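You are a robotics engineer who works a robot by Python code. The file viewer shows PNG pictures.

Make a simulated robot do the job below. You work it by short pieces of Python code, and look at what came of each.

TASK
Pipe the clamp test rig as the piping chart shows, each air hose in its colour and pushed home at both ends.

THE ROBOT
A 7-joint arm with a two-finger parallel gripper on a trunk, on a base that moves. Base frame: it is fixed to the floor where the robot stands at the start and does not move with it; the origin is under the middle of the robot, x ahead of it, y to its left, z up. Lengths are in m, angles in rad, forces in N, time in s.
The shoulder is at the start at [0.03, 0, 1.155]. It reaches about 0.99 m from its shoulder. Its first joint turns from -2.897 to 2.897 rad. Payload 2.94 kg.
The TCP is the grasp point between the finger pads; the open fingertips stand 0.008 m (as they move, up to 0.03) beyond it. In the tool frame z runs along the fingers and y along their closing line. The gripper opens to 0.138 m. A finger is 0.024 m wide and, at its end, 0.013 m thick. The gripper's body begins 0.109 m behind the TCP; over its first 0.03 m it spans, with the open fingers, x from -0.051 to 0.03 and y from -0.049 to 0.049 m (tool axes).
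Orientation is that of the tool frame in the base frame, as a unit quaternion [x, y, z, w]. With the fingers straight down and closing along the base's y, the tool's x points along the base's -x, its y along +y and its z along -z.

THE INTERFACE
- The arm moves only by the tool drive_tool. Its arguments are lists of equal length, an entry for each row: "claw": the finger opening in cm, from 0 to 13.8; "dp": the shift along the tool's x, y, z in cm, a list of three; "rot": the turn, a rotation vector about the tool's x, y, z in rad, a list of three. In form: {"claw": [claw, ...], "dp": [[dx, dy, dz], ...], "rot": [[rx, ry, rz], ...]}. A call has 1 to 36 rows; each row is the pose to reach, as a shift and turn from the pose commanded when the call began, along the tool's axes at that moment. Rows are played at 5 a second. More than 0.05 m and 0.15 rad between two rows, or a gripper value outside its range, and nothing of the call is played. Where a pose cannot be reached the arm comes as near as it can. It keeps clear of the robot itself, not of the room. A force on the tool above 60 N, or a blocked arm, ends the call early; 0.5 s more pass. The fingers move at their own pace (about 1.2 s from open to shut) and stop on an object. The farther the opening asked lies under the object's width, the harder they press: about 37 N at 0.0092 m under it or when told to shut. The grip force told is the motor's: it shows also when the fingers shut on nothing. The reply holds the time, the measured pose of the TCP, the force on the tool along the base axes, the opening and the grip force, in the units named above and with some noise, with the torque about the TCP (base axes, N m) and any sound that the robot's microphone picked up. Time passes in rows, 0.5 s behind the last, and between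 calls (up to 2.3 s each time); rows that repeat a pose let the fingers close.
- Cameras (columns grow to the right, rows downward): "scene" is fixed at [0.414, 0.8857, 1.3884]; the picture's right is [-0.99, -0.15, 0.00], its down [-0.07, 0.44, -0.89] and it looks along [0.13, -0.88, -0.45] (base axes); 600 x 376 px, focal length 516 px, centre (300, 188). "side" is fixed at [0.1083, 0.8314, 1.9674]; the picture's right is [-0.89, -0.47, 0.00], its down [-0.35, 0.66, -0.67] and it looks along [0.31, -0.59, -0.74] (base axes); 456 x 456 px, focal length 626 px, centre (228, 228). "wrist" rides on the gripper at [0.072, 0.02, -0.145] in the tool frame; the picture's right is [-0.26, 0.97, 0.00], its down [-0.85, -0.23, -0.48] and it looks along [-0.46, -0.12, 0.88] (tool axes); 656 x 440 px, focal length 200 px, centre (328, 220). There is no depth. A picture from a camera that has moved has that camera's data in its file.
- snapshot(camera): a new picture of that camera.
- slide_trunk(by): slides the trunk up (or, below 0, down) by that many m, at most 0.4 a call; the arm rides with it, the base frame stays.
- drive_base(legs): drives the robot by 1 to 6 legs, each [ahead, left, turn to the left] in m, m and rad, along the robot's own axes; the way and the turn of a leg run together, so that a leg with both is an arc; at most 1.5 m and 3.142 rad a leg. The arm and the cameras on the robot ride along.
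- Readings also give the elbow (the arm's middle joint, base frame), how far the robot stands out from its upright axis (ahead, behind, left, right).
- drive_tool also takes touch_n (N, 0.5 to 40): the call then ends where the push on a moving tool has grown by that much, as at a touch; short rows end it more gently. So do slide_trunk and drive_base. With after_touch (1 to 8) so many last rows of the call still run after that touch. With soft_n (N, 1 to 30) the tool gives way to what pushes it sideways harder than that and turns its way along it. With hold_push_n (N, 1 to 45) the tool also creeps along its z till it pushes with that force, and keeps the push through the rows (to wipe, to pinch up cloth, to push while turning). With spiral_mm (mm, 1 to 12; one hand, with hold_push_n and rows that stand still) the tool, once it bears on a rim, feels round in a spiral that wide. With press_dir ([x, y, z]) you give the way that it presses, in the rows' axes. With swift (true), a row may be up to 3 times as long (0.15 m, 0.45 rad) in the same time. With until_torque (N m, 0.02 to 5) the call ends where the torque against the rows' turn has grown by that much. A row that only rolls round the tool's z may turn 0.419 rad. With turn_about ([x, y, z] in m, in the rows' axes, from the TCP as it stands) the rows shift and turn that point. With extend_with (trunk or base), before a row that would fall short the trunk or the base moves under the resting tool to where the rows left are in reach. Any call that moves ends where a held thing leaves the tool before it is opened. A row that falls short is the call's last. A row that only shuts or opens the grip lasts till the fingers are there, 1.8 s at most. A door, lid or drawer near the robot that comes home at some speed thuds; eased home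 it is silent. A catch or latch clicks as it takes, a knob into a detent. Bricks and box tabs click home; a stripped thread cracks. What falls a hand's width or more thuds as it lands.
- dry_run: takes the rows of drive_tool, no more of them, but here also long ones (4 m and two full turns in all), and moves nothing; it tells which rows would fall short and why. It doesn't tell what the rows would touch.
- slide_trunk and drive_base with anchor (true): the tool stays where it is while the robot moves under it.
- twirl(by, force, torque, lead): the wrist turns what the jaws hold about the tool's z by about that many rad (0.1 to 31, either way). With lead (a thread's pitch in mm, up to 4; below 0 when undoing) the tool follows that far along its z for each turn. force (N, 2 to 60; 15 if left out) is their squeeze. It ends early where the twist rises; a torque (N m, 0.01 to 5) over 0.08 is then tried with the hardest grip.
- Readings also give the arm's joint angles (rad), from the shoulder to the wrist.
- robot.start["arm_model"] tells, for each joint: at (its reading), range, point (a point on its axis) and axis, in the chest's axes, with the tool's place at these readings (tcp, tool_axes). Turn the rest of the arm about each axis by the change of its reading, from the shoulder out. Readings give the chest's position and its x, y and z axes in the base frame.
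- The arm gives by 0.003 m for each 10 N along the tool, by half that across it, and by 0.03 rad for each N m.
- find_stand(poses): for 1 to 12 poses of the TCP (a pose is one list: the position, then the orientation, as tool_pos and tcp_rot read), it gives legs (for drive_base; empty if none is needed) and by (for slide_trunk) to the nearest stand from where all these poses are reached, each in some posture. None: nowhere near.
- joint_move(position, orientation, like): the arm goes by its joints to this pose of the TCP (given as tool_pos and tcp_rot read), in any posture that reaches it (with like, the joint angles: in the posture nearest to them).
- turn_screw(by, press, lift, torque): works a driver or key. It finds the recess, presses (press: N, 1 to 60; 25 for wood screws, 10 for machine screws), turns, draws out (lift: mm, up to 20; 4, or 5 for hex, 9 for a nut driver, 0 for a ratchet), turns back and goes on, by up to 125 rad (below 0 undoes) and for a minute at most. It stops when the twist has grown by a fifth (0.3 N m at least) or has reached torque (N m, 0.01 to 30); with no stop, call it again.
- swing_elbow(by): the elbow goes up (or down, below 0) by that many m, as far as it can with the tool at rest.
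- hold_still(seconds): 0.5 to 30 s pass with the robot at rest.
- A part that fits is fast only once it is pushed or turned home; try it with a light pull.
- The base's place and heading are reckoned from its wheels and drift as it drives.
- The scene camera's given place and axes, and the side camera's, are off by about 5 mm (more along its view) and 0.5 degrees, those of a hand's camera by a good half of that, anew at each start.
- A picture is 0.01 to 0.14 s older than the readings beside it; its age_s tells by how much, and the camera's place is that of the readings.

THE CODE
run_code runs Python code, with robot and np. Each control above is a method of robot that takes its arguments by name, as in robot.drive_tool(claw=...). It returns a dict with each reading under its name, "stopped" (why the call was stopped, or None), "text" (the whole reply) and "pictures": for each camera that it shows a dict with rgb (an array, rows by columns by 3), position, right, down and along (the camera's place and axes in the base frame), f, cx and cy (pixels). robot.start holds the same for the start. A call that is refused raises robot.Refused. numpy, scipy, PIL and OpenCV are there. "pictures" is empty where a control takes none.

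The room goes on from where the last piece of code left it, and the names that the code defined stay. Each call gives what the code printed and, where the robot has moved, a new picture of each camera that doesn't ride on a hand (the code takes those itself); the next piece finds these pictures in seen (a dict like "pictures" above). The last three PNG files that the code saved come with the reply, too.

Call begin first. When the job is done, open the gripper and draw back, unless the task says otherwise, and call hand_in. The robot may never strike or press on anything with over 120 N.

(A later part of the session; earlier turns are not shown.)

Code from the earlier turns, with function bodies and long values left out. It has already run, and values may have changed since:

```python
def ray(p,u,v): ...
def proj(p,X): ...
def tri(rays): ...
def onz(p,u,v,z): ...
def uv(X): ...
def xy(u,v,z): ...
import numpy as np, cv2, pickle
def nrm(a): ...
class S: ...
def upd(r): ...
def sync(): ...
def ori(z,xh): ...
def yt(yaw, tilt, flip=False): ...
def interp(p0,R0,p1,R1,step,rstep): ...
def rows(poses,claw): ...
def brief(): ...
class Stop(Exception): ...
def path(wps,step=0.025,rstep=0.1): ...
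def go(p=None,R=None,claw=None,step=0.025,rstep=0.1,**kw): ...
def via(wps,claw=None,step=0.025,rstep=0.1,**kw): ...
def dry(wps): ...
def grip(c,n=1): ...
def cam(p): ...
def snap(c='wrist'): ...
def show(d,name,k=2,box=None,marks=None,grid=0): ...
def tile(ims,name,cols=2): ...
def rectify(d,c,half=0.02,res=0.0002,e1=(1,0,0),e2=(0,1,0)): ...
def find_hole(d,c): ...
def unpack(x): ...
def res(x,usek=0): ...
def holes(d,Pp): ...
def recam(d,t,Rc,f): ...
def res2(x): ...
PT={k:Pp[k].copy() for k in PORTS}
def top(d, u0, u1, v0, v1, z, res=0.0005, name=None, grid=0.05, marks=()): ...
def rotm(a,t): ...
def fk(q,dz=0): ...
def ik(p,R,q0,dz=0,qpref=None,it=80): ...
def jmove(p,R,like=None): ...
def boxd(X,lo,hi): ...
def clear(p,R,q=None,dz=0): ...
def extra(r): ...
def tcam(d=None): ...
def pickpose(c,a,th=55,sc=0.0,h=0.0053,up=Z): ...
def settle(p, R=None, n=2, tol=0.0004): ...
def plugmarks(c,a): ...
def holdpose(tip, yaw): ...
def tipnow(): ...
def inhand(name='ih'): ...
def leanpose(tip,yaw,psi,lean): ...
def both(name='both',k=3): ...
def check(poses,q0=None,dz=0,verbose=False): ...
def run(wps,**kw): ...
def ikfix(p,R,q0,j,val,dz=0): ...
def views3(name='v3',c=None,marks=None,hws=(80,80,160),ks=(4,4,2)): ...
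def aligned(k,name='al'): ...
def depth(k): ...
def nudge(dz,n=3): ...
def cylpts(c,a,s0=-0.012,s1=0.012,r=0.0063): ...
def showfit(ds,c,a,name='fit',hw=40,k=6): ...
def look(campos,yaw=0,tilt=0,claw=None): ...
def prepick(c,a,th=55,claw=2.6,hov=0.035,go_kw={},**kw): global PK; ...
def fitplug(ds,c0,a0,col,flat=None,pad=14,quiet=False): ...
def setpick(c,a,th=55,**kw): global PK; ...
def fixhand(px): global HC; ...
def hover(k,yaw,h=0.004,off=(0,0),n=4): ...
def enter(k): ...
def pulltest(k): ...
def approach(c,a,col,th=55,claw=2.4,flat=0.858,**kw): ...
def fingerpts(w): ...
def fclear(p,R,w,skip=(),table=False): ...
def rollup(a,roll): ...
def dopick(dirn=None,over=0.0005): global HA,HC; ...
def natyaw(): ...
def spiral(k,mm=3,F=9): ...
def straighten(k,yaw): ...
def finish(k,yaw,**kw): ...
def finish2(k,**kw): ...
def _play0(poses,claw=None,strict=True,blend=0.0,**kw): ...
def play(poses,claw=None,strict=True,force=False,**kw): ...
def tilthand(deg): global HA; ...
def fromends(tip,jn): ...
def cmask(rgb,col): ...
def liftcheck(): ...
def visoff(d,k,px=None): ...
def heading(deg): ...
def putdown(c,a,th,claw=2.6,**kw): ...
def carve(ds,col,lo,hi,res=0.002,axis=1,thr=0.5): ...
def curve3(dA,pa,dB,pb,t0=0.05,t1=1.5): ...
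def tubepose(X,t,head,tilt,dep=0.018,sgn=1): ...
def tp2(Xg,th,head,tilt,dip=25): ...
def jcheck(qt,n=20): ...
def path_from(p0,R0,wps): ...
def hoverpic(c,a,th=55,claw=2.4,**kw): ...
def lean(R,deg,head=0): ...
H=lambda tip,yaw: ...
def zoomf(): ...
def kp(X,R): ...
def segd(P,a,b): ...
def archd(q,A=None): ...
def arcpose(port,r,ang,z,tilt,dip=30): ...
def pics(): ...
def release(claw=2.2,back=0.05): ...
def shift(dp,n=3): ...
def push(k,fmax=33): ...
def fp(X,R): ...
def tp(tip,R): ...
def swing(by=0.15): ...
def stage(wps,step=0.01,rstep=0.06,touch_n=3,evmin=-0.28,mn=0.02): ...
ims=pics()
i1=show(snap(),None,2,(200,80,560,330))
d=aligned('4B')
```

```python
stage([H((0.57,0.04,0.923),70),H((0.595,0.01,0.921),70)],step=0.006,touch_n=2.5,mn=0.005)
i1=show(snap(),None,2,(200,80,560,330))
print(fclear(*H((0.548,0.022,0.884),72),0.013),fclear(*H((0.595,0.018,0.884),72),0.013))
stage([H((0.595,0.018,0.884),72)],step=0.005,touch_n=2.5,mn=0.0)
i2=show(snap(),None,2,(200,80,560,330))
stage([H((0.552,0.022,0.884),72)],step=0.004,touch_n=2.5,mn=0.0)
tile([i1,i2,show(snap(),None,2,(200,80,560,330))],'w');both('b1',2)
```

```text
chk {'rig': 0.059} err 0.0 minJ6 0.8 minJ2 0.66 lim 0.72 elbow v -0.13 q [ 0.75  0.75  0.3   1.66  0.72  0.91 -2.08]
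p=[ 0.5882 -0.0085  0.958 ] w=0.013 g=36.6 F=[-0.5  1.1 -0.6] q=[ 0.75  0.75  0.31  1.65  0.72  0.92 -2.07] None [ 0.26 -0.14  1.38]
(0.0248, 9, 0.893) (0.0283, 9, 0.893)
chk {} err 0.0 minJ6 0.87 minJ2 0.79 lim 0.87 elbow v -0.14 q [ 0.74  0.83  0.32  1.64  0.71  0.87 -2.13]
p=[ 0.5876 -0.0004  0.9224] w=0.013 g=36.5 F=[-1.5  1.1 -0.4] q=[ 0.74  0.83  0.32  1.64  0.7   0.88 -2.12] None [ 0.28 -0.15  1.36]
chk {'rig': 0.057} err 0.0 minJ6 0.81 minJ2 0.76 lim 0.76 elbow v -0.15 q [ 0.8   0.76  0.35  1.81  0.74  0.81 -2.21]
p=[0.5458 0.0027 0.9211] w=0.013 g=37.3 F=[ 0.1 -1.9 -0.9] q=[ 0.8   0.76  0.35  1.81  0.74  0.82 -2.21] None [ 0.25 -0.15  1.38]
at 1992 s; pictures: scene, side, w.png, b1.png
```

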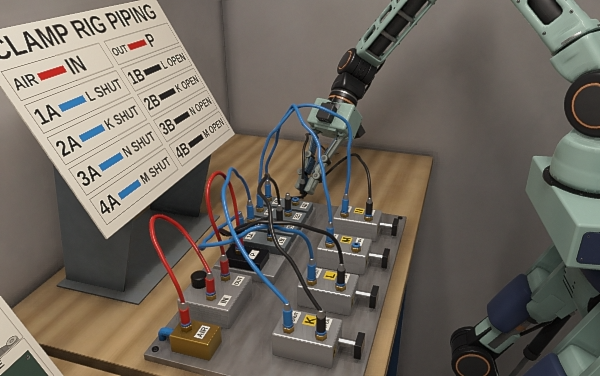

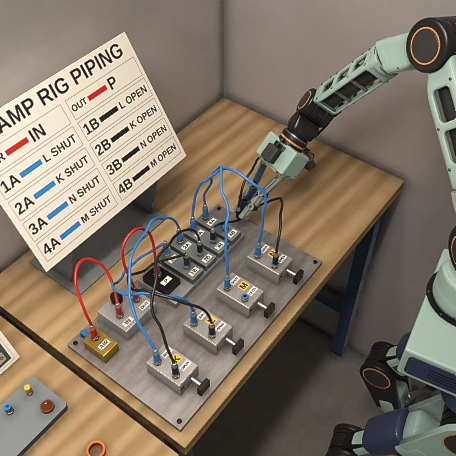

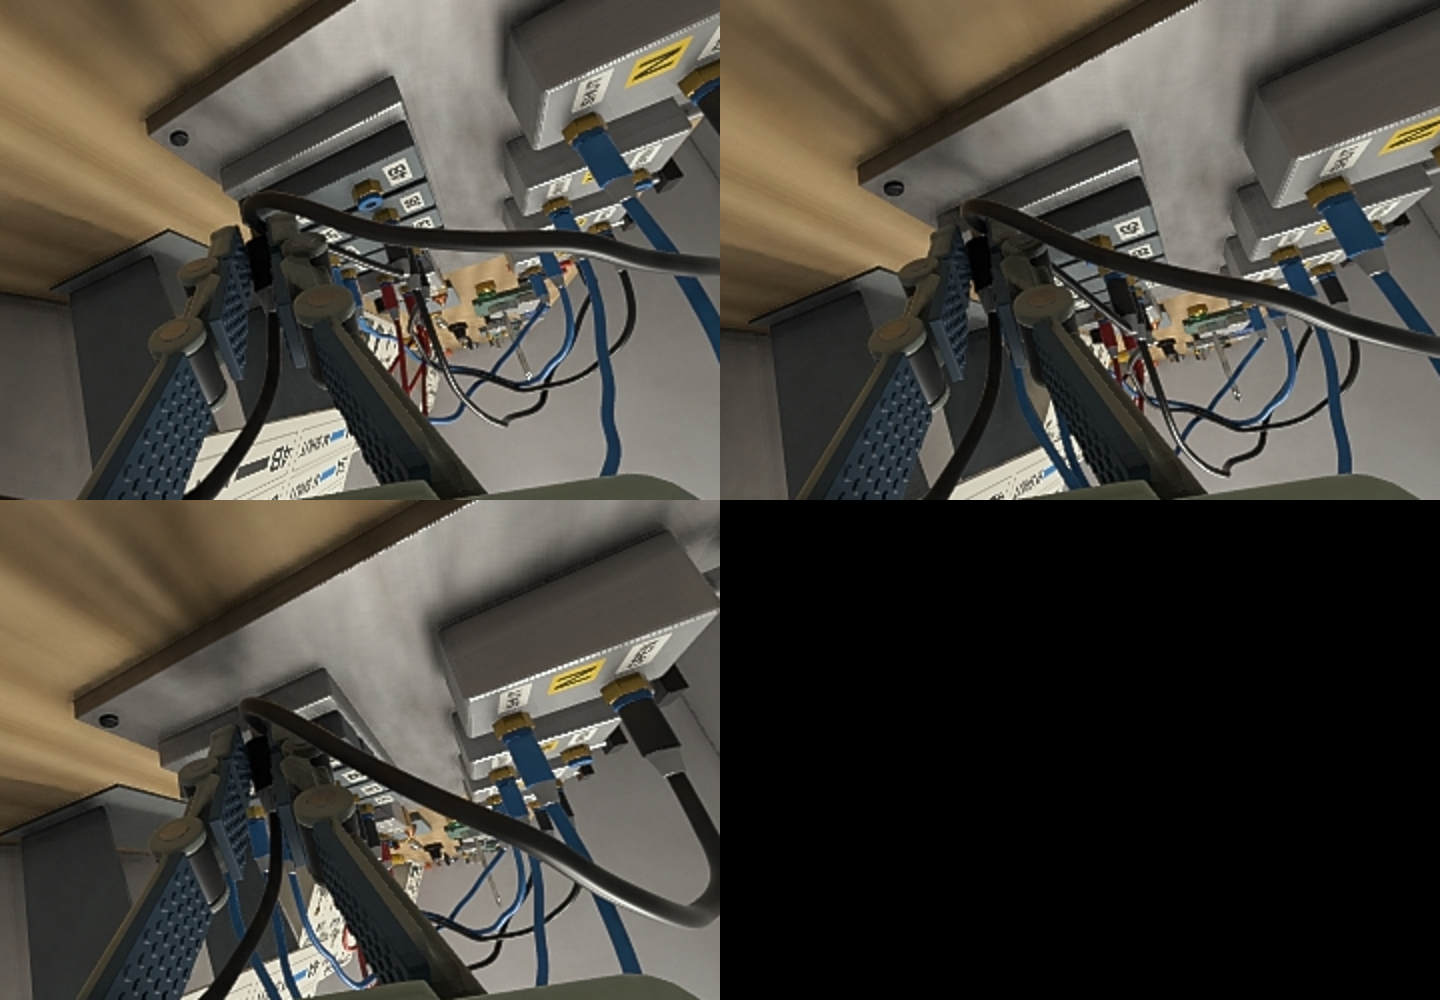

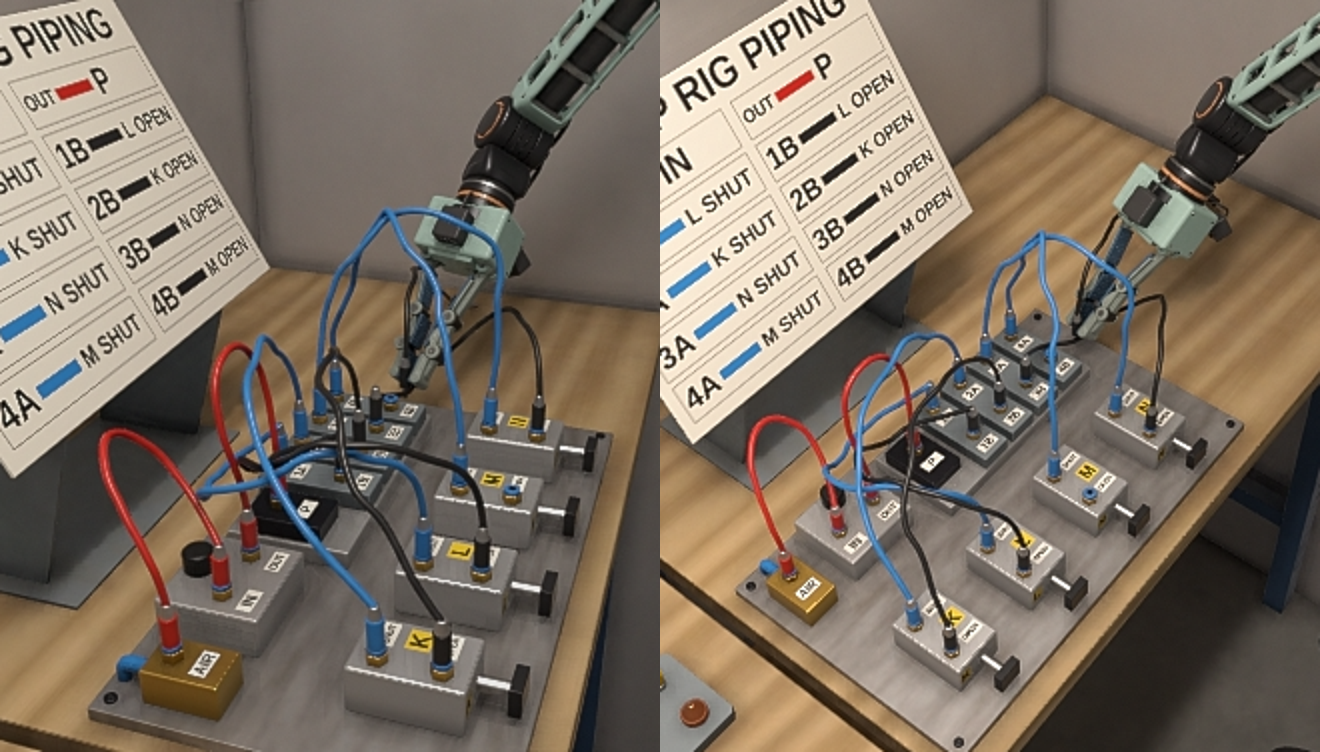

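```python
stage([H((0.548,0.02,0.93),72),H((0.548,0.015,0.975),72)],step=0.006,touch_n=2.5,mn=0.0)
i1=show(snap(),None,2,(200,80,560,330))
stage([H((0.60,-0.01,0.975),72)],step=0.008,touch_n=2.5,mn=0.005)
i2=show(snap(),None,2,(200,80,560,330))
tile([i1,i2],'w');both('b1',2)
```

```text
chk {} err 0.0 minJ6 0.85 minJ2 0.57 lim 0.75 elbow v -0.14 q [ 0.82  0.57  0.34  1.8   0.71  0.97 -2.08]
p=[ 0.5413 -0.0052  1.0109] w=0.013 g=37.1 F=[ 0.3 -0.8 -0.2] q=[ 0.8   0.57  0.33  1.79  0.72  0.99 -2.08] None [ 0.21 -0.12  1.42]
chk {} err 0.0 minJ6 1.0 minJ2 0.61 lim 0.85 elbow v -0.13 q [ 0.76  0.7   0.29  1.56  0.66  1.06 -2.  ]
p=[ 0.5829 -0.0223  1.013 ] w=0.013 g=36.6 F=[-1.3  1.1 -0.2] q=[ 0.77  0.67  0.3   1.61  0.67  1.05 -2.01] stopped in row 8: the force on the tool changed by as much as was asked; the commanded pose now lies on the row's line, as far along as the tool got [ 0.24 -0.13  1.4 ]
Traceback (most recent call last):
  File "code245", line 3, in <module>
    stage([H((0.60,-0.01,0.975),72)],step=0.008,touch_n=2.5,mn=0.005)
    ~~~~~^^^^^^^^^^^^^^^^^^^^^^^^^^^^^^^^^^^^^^^^^^^^^^^^^^^^^^^^^^^^
  File "code223", line 7, in stage
    if r['stopped']: raise Stop(r['stopped'])
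                     ^^^^^^^^^^^^^^^^^^^^^^^^
Stop: stopped in row 8: the force on the tool changed by as much as was asked; the commanded pose now lies on the row's line, as far along as the tool got
at 2001 s; pictures: scene, side
```

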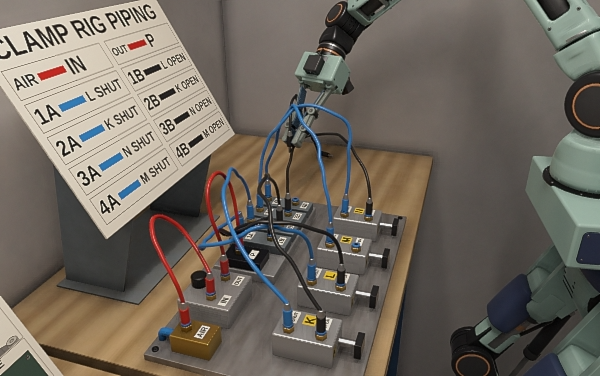

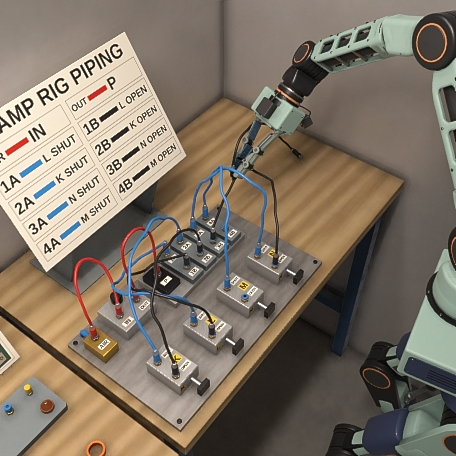

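```python
d=snap();s=snap('scene');q=proj(s,tipnow());sd=snap('side');q2=proj(sd,tipnow())
tile([show(d,None,8,(290,150,370,240),proj(d,[tipnow()]),grid=10),show(s,None,8,(q[0]-45,q[1]-55,q[0]+45,q[1]+35),proj(s,[tipnow()]),grid=10)],'al')
show(d,'w',2);tile([i1,show(sd,None,6,(q2[0]-50,q2[1]-45,q2[0]+50,q2[1]+45))],'b1')
```

```text
at 2002 s; pictures: al.png, w.png, b1.png
```

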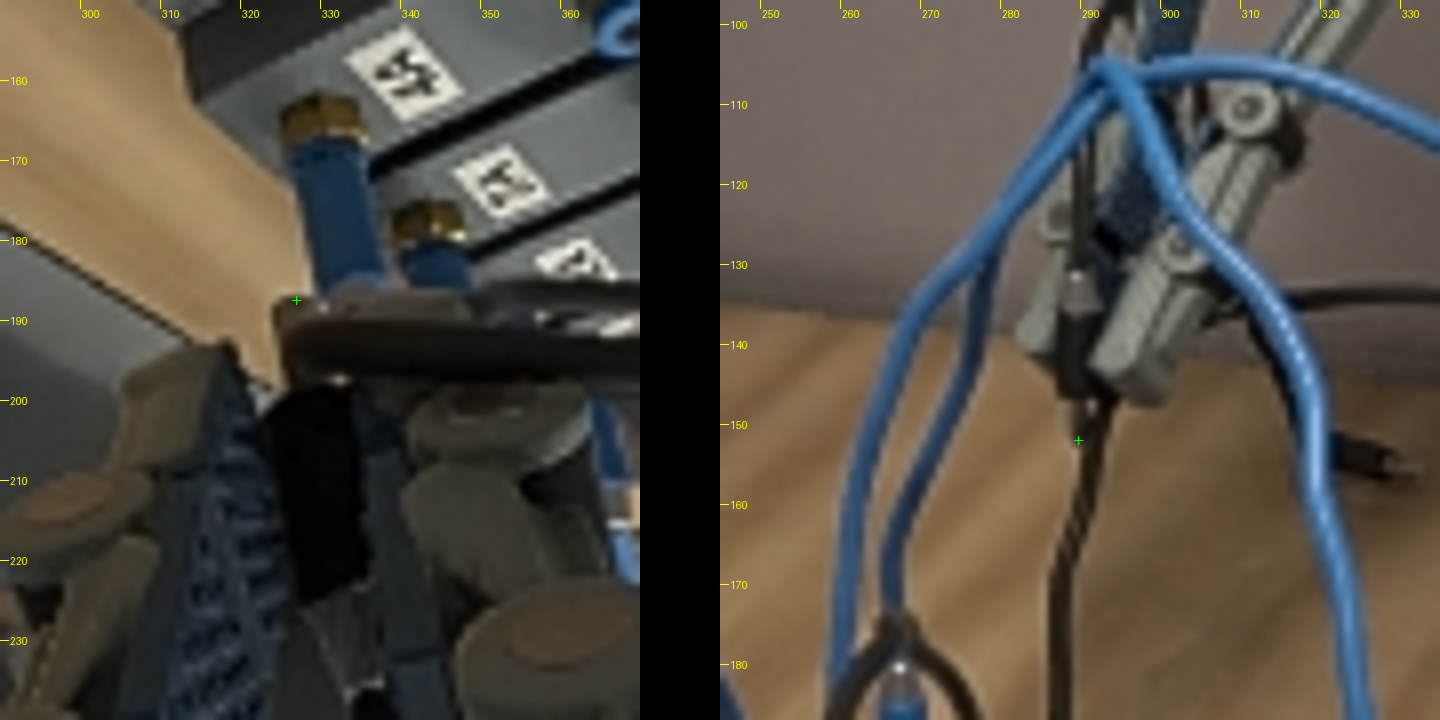

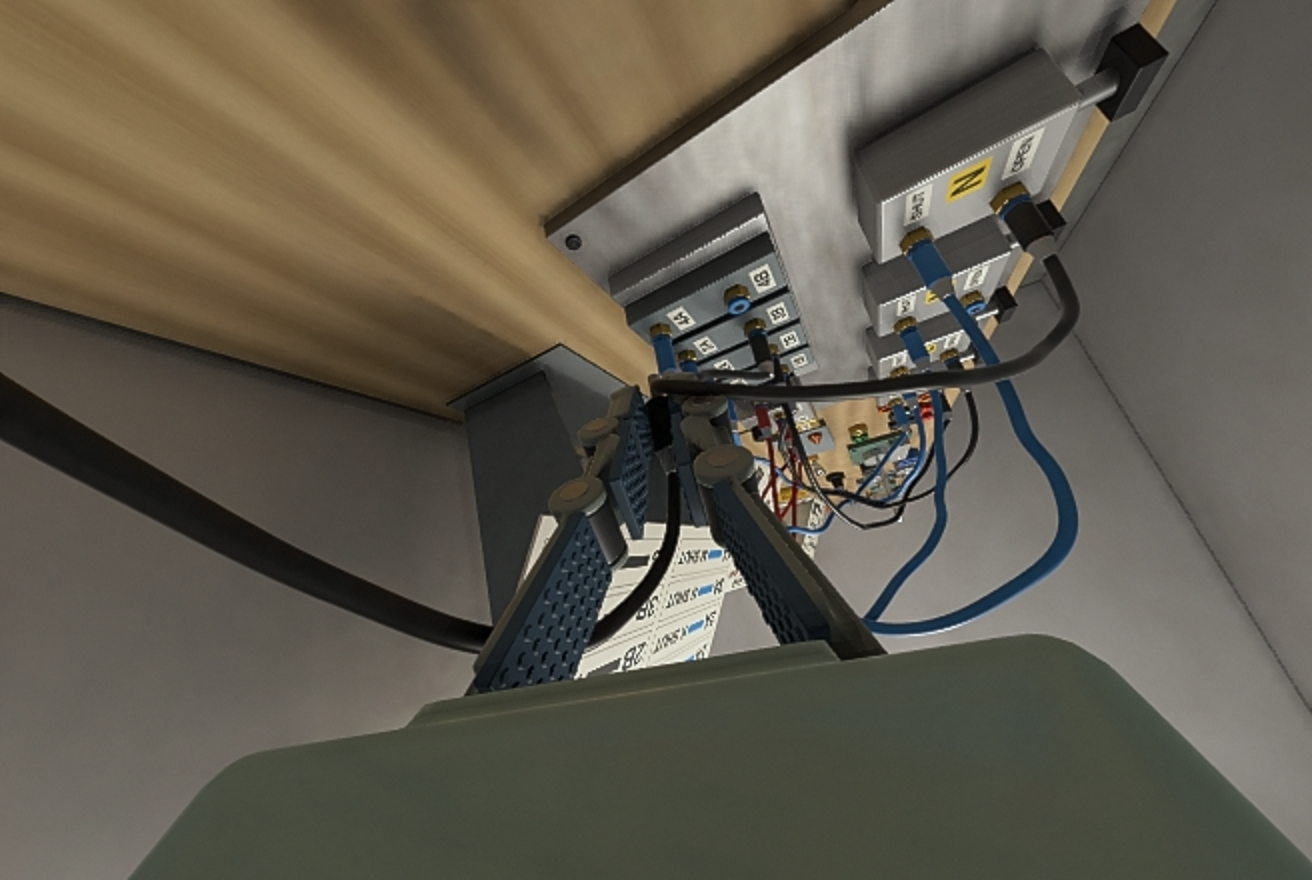

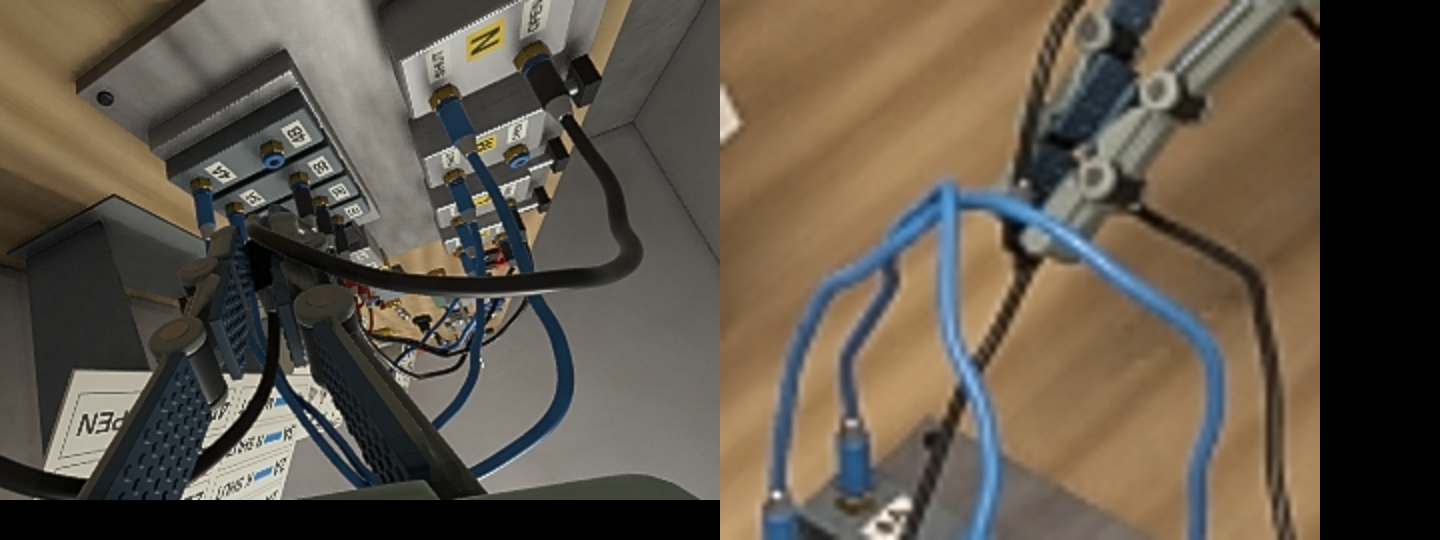

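```python
R0=H((0.55,0.01,1.0),75)[1]
stage([tp((0.555,0.01,1.0),R0),tp((0.545,0.01,1.02),lean(R0,18,165))],step=0.006,rstep=0.05,touch_n=3)
ims=[show(snap(),None,2,(200,80,560,330))]
for i in range(4):
    r=go(S.cp+[0,-0.002,0.015],step=0.004,touch_n=3,strict=False);upd(robot.hold_still(seconds=0.5));print(brief(),r['stopped'])
    ims.append(show(snap(),None,2,(200,80,560,330)))
    if r['stopped'] or np.linalg.norm(S.F)>4: break
tile(ims[-4:],'w');both('b1',2)
```

```text
chk {} err 0.0 minJ6 1.06 minJ2 0.57 lim 0.6 elbow v -0.12 q [ 0.71  0.7   0.27  1.43  0.57  1.4  -1.71]
p=[ 0.5492 -0.0142  1.0528] w=0.013 g=36.7 F=[ 1.  -0.   0.3] q=[ 0.72  0.7   0.27  1.43  0.57  1.4  -1.72] None [ 0.26 -0.12  1.4 ]
p=[ 0.55   -0.0147  1.0657] w=0.013 g=36.3 F=[-0.2  1.  -0.7] q=[ 0.72  0.69  0.27  1.41  0.57  1.42 -1.7 ] None
p=[ 0.5497 -0.0167  1.0839] w=0.013 g=36.8 F=[-0.4  0.6 -0.2] q=[ 0.73  0.67  0.27  1.4   0.57  1.46 -1.68] None
p=[ 0.5485 -0.018   1.0977] w=0.013 g=36.7 F=[-0.   0.1 -0.6] q=[ 0.73  0.65  0.27  1.38  0.57  1.48 -1.66] None
p=[ 0.5484 -0.0193  1.1154] w=0.013 g=36.7 F=[ 0.7  0.3 -1.1] q=[ 0.73  0.64  0.28  1.35  0.57  1.51 -1.64] None
at 2013 s; pictures: scene, side, w.png, b1.png
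```

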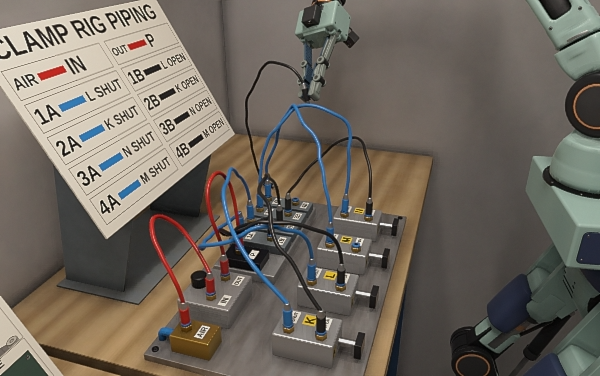

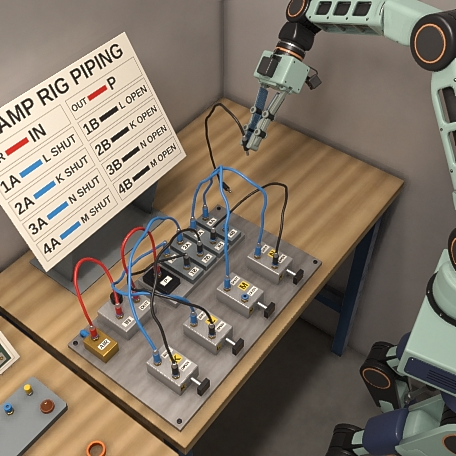

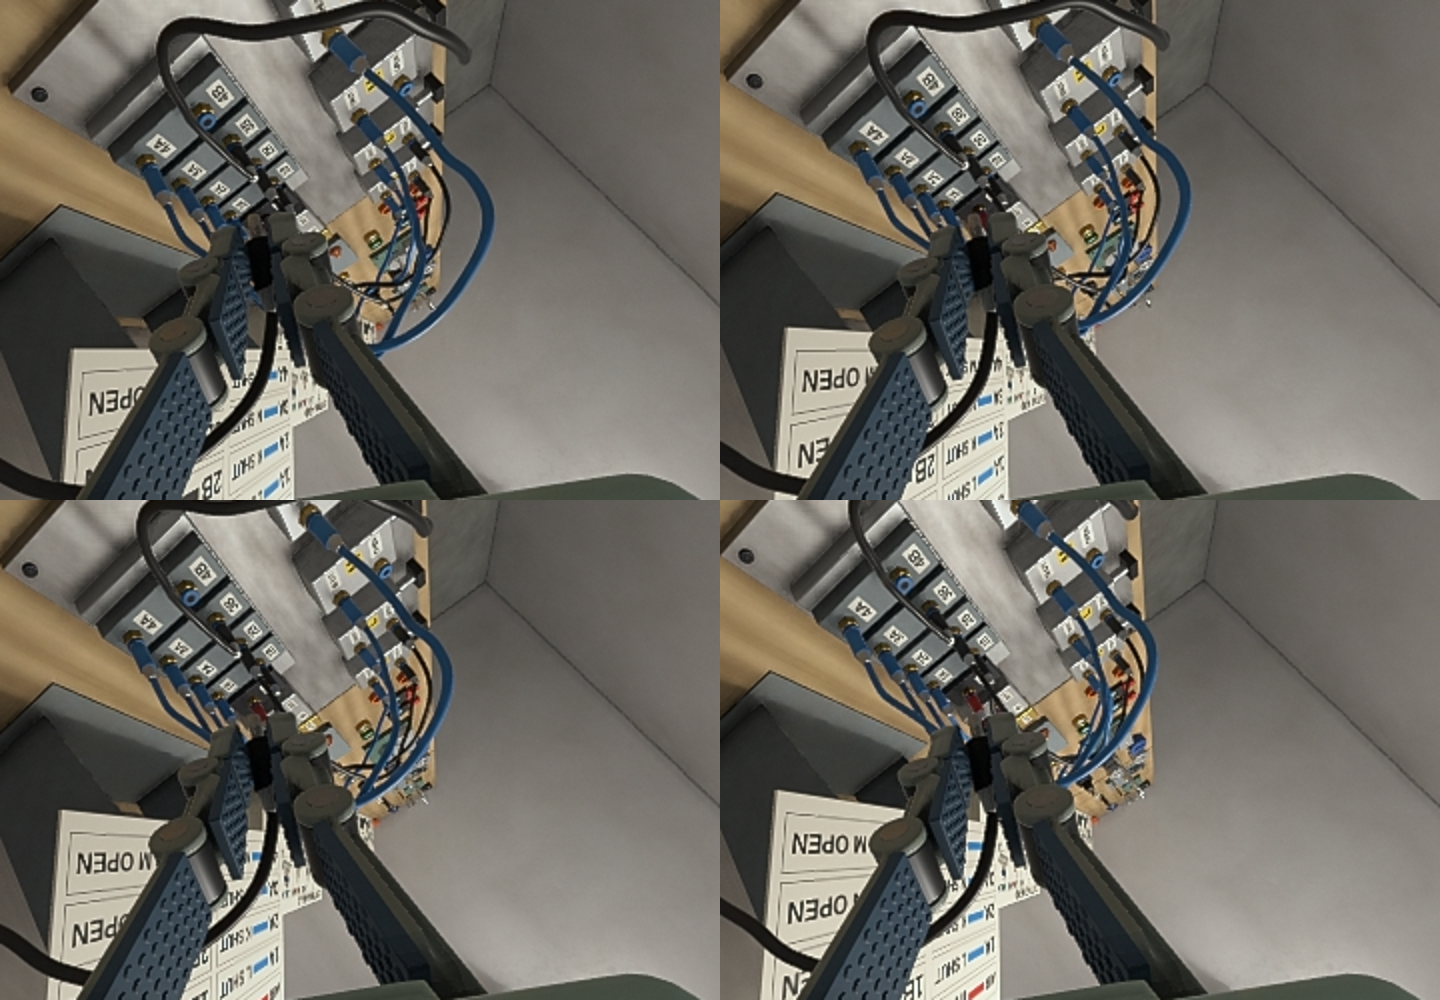

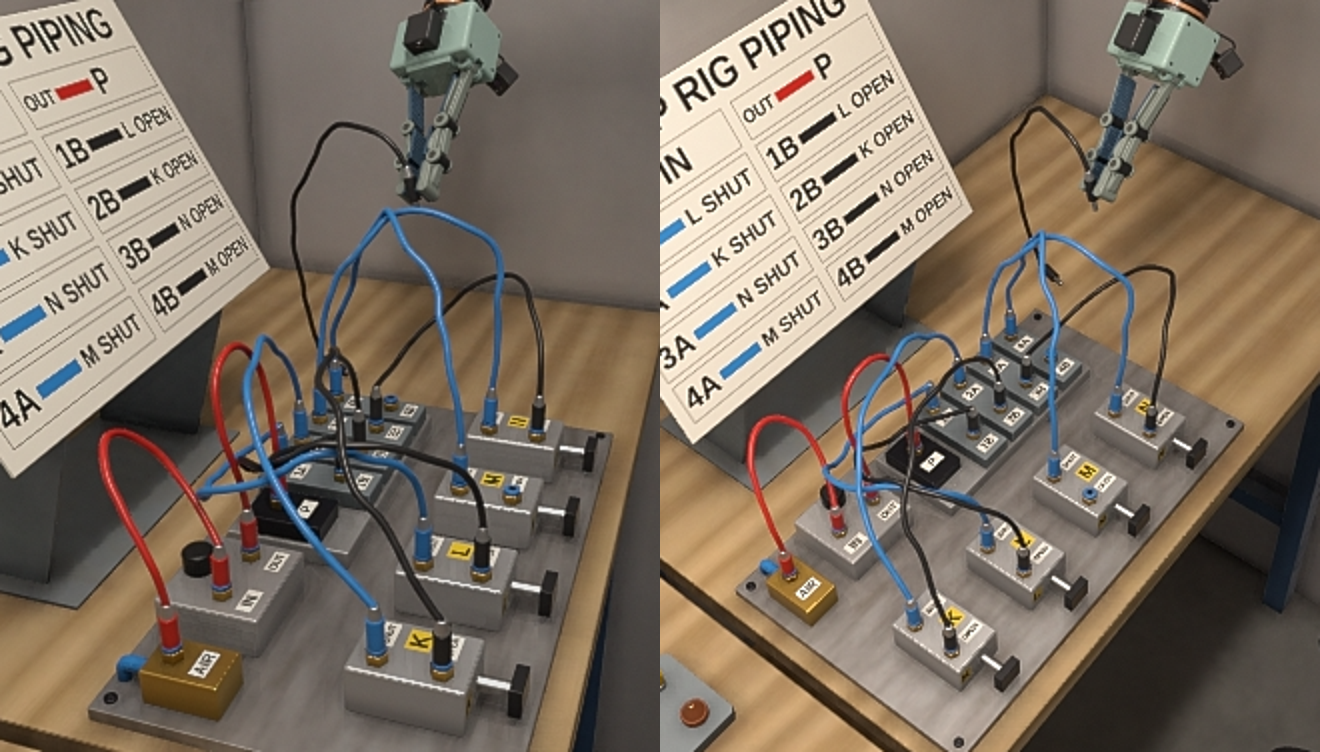

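```python
stage([tp((0.52,-0.10,1.11),yt(50,22)),tp((0.50,-0.13,1.11),yt(15,18)),tp((0.54,-0.10,1.06),yt(15,22))],step=0.01,rstep=0.06)
ims=pics()
stage([tp((0.585,-0.08,1.01),yt(45,35)),H((0.605,-0.07,0.975),62),H((0.615,-0.05,0.93),70),H((0.615,-0.03,0.886),72)],step=0.008,rstep=0.05,touch_n=2.5,mn=0.0)
tile(ims+pics(),'b1',2);d=snap();show(d,'w',2);inhand('ih')
```

```text
chk {} err 0.0 minJ6 0.78 minJ2 0.11 lim 0.54 elbow v -0.11 q [ 0.56  0.19  0.1   1.87  0.27  0.78 -0.73]
p=[ 0.5325 -0.1021  1.0985] w=0.013 g=36.8 F=[ 0.5  0.8 -0.3] q=[ 0.56  0.19  0.1   1.88  0.26  0.76 -0.74] None [ 0.12 -0.03  1.49]
chk {} err 0.0 minJ6 0.75 minJ2 0.22 lim 0.7 elbow v -0.17 q [ 0.82  0.91  0.37  1.48  0.58  0.96 -2.05]
p=[ 0.6058 -0.0504  0.9197] w=0.013 g=36.9 F=[ 0.1 -0.8  0. ] q=[ 0.83  0.91  0.38  1.48  0.56  0.95 -2.05] None [ 0.28 -0.17  1.33]
at 2034 s; pictures: scene, side, b1.png, w.png, ih.png
```

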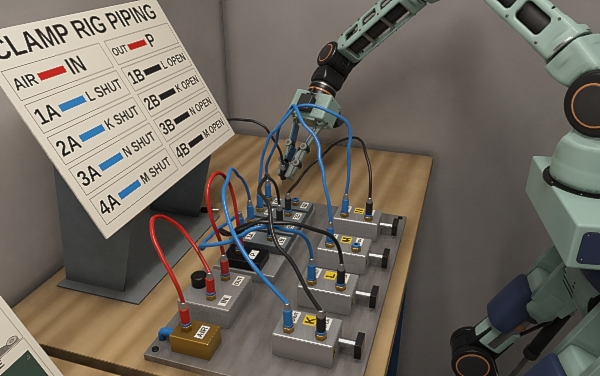

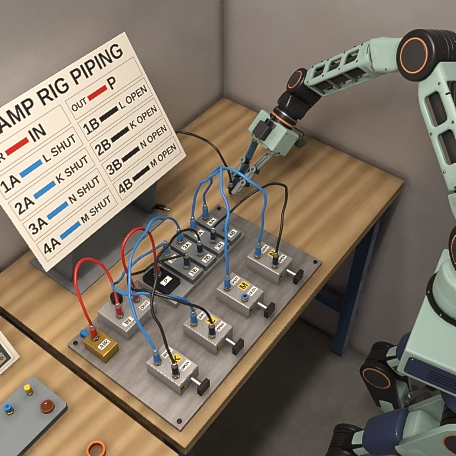

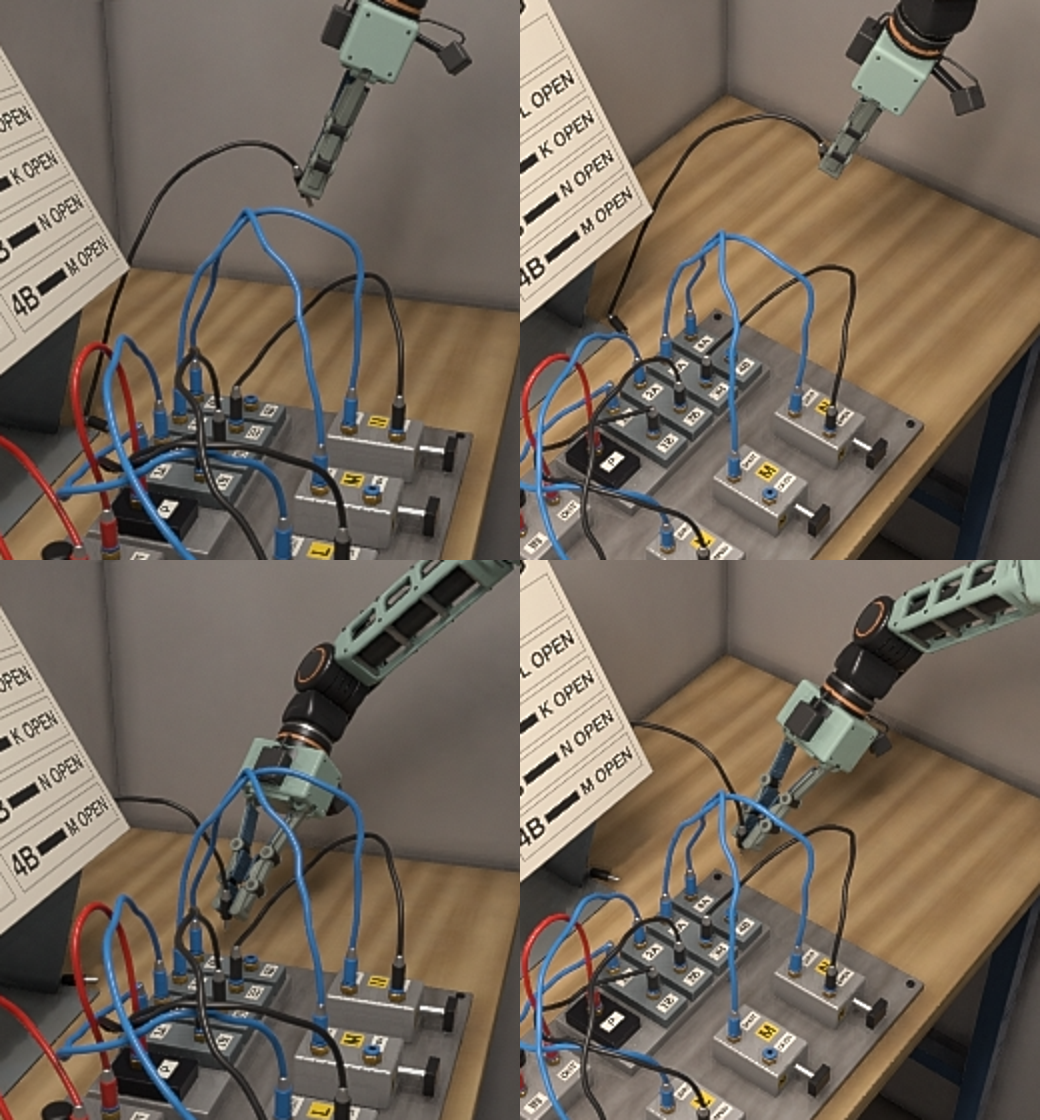

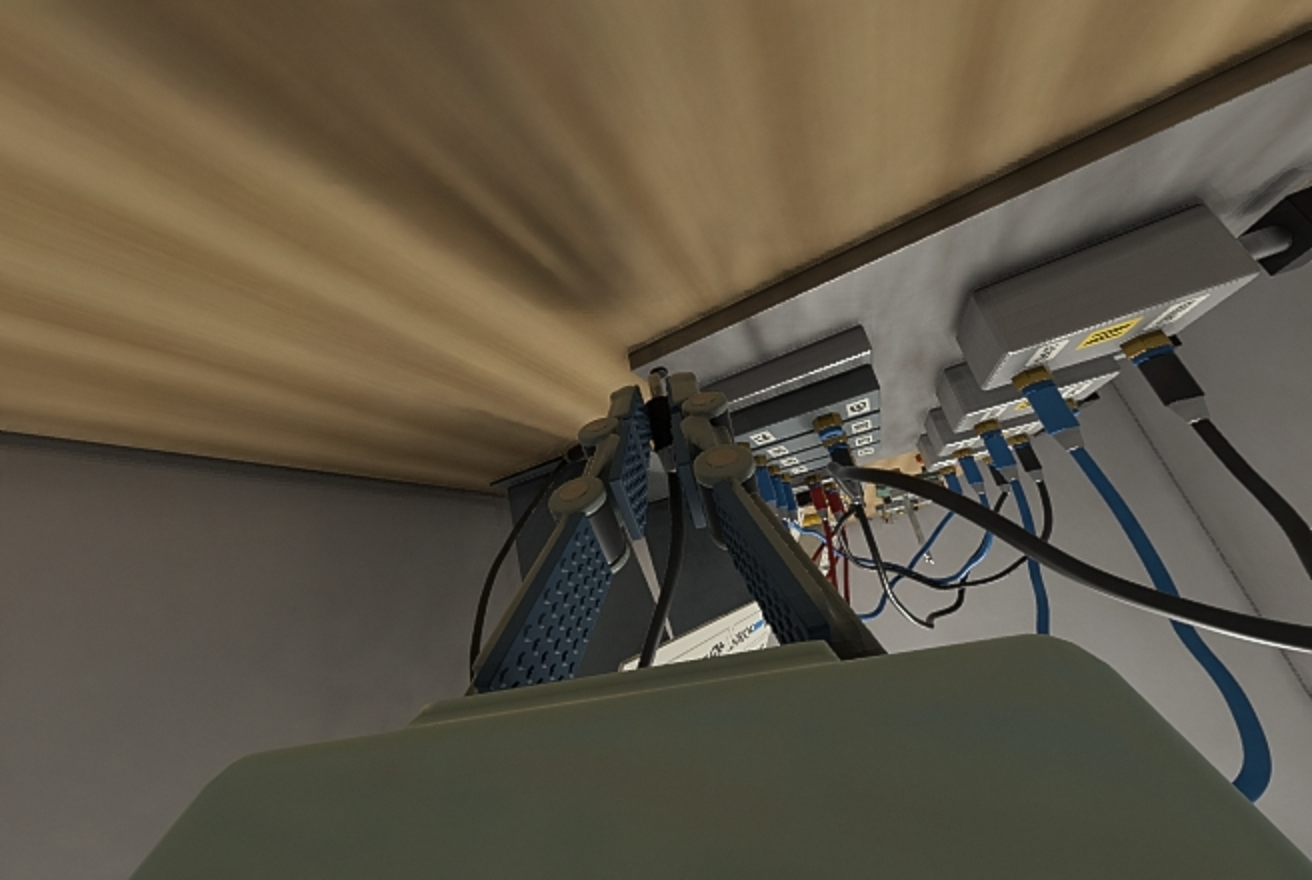

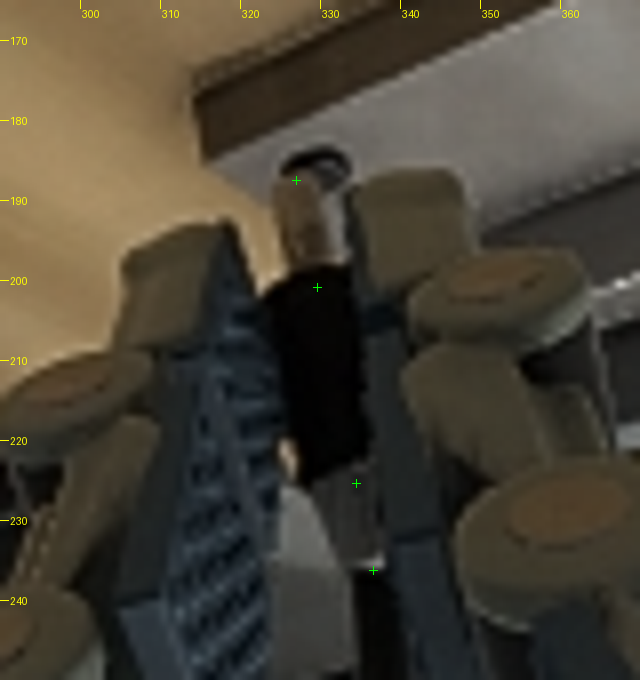

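```python
stage([H((0.61,-0.08,0.92),66),tp((0.55,-0.16,0.95),yt(35,25)),tp((0.46,-0.22,0.98),yt(10,0)),tp((0.40,-0.22,1.04),yt(-10,-10))],step=0.01,rstep=0.06,touch_n=2.5,mn=0.01)
ims=pics()
stage([tp((0.39,-0.16,1.16),yt(-30,-10)),tp((0.42,-0.135,1.23),yt(-60,-10))],step=0.008,rstep=0.05,touch_n=2.5)
upd(robot.hold_still(seconds=2))
tile(ims+pics(),'b1',2)
```

```text
chk {'wall': 0.056} err 0.0 minJ6 0.72 minJ2 0.38 lim 0.71 elbow v -0.18 q [ 0.42  0.38 -0.3   1.64  0.05  1.3  -0.4 ]
p=[ 0.4154 -0.2223  1.0738] w=0.013 g=37.1 F=[ 0.  -0.2 -0.8] q=[ 0.44  0.38 -0.28  1.65  0.05  1.29 -0.4 ] None [ 0.19 -0.05  1.46]
chk {} err 0.0 minJ6 1.35 minJ2 0.22 lim 0.22 elbow v -0.04 q [ 0.31  0.25 -0.37  1.28  0.18  1.78  0.56]
p=[ 0.4253 -0.1498  1.2665] w=0.013 g=37.3 F=[ 0.  -0.1 -0.2] q=[ 0.32  0.24 -0.36  1.29  0.18  1.77  0.55] None [ 0.14 -0.03  1.48]
at 2059 s; pictures: scene, side, b1.png
```

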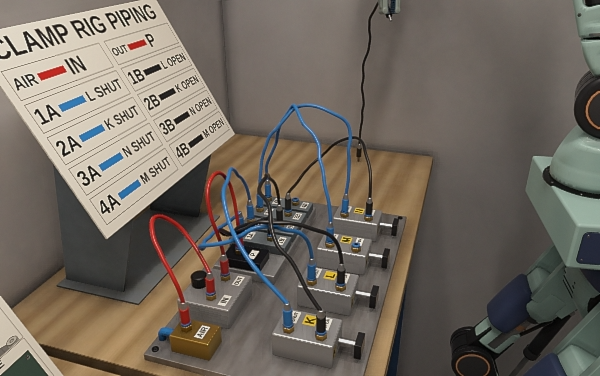

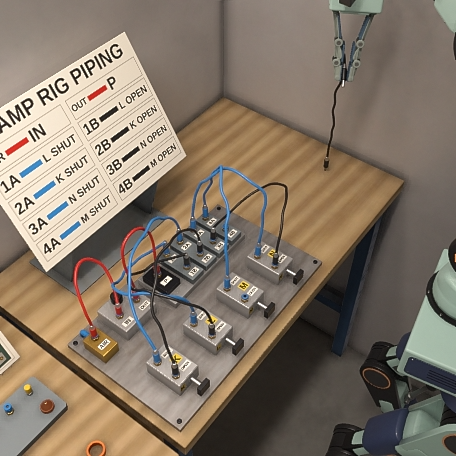

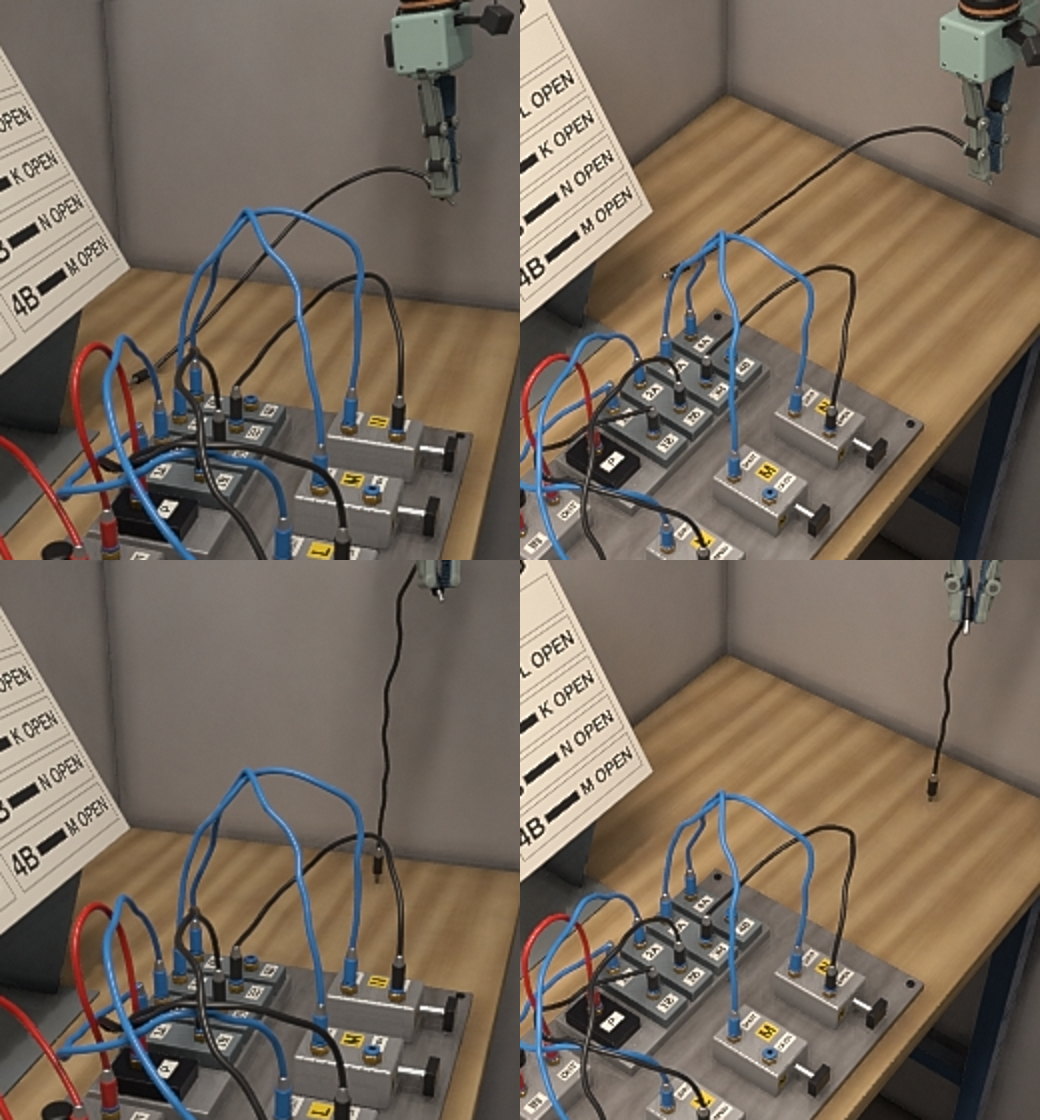

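```python
stage([tp((0.425,-0.125,1.20),yt(-62,-10)),tp((0.43,-0.07,1.15),yt(-62,-8))],step=0.006,rstep=0.05)
stage([tp((0.48,-0.08,1.10),yt(-25,5)),tp((0.54,-0.08,1.05),yt(10,22))],step=0.01,rstep=0.06)
ims=pics()
stage([tp((0.58,-0.07,1.00),yt(45,35)),H((0.60,-0.06,0.97),62),H((0.605,-0.045,0.93),70)],step=0.008,rstep=0.05,touch_n=2.5)
tile(ims+pics(),'b1',2);d=snap();show(d,'w',2)
```

```text
chk {} err 0.0 minJ6 1.49 minJ2 0.17 lim 0.27 elbow v -0.02 q [ 0.17  0.17 -0.31  1.59  0.15  1.49  0.75]
p=[ 0.4343 -0.0843  1.1881] w=0.013 g=36.5 F=[ 0.1 -0.1  0.1] q=[ 0.18  0.16 -0.3   1.61  0.15  1.48  0.74] None [ 0.12 -0.01  1.49]
chk {} err 0.0 minJ6 0.72 minJ2 0.16 lim 0.56 elbow v -0.01 q [ 0.29  0.18 -0.13  1.92  0.28  0.72 -0.61]
p=[ 0.5328 -0.0811  1.0899] w=0.013 g=36.5 F=[-0.3  0.6  0.2] q=[ 0.3   0.17 -0.13  1.92  0.28  0.71 -0.61] None [ 0.12 -0.01  1.49]
chk {} err 0.0 minJ6 0.7 minJ2 0.2 lim 0.64 elbow v -0.14 q [ 0.72  0.78  0.17  1.52  0.74  1.06 -2.11]
p=[ 0.596  -0.0657  0.9654] w=0.013 g=36.8 F=[-0.1 -0.4 -0.8] q=[ 0.71  0.78  0.14  1.52  0.76  1.07 -2.13] None [ 0.27 -0.14  1.37]
at 2077 s; pictures: scene, side, b1.png, w.png
```

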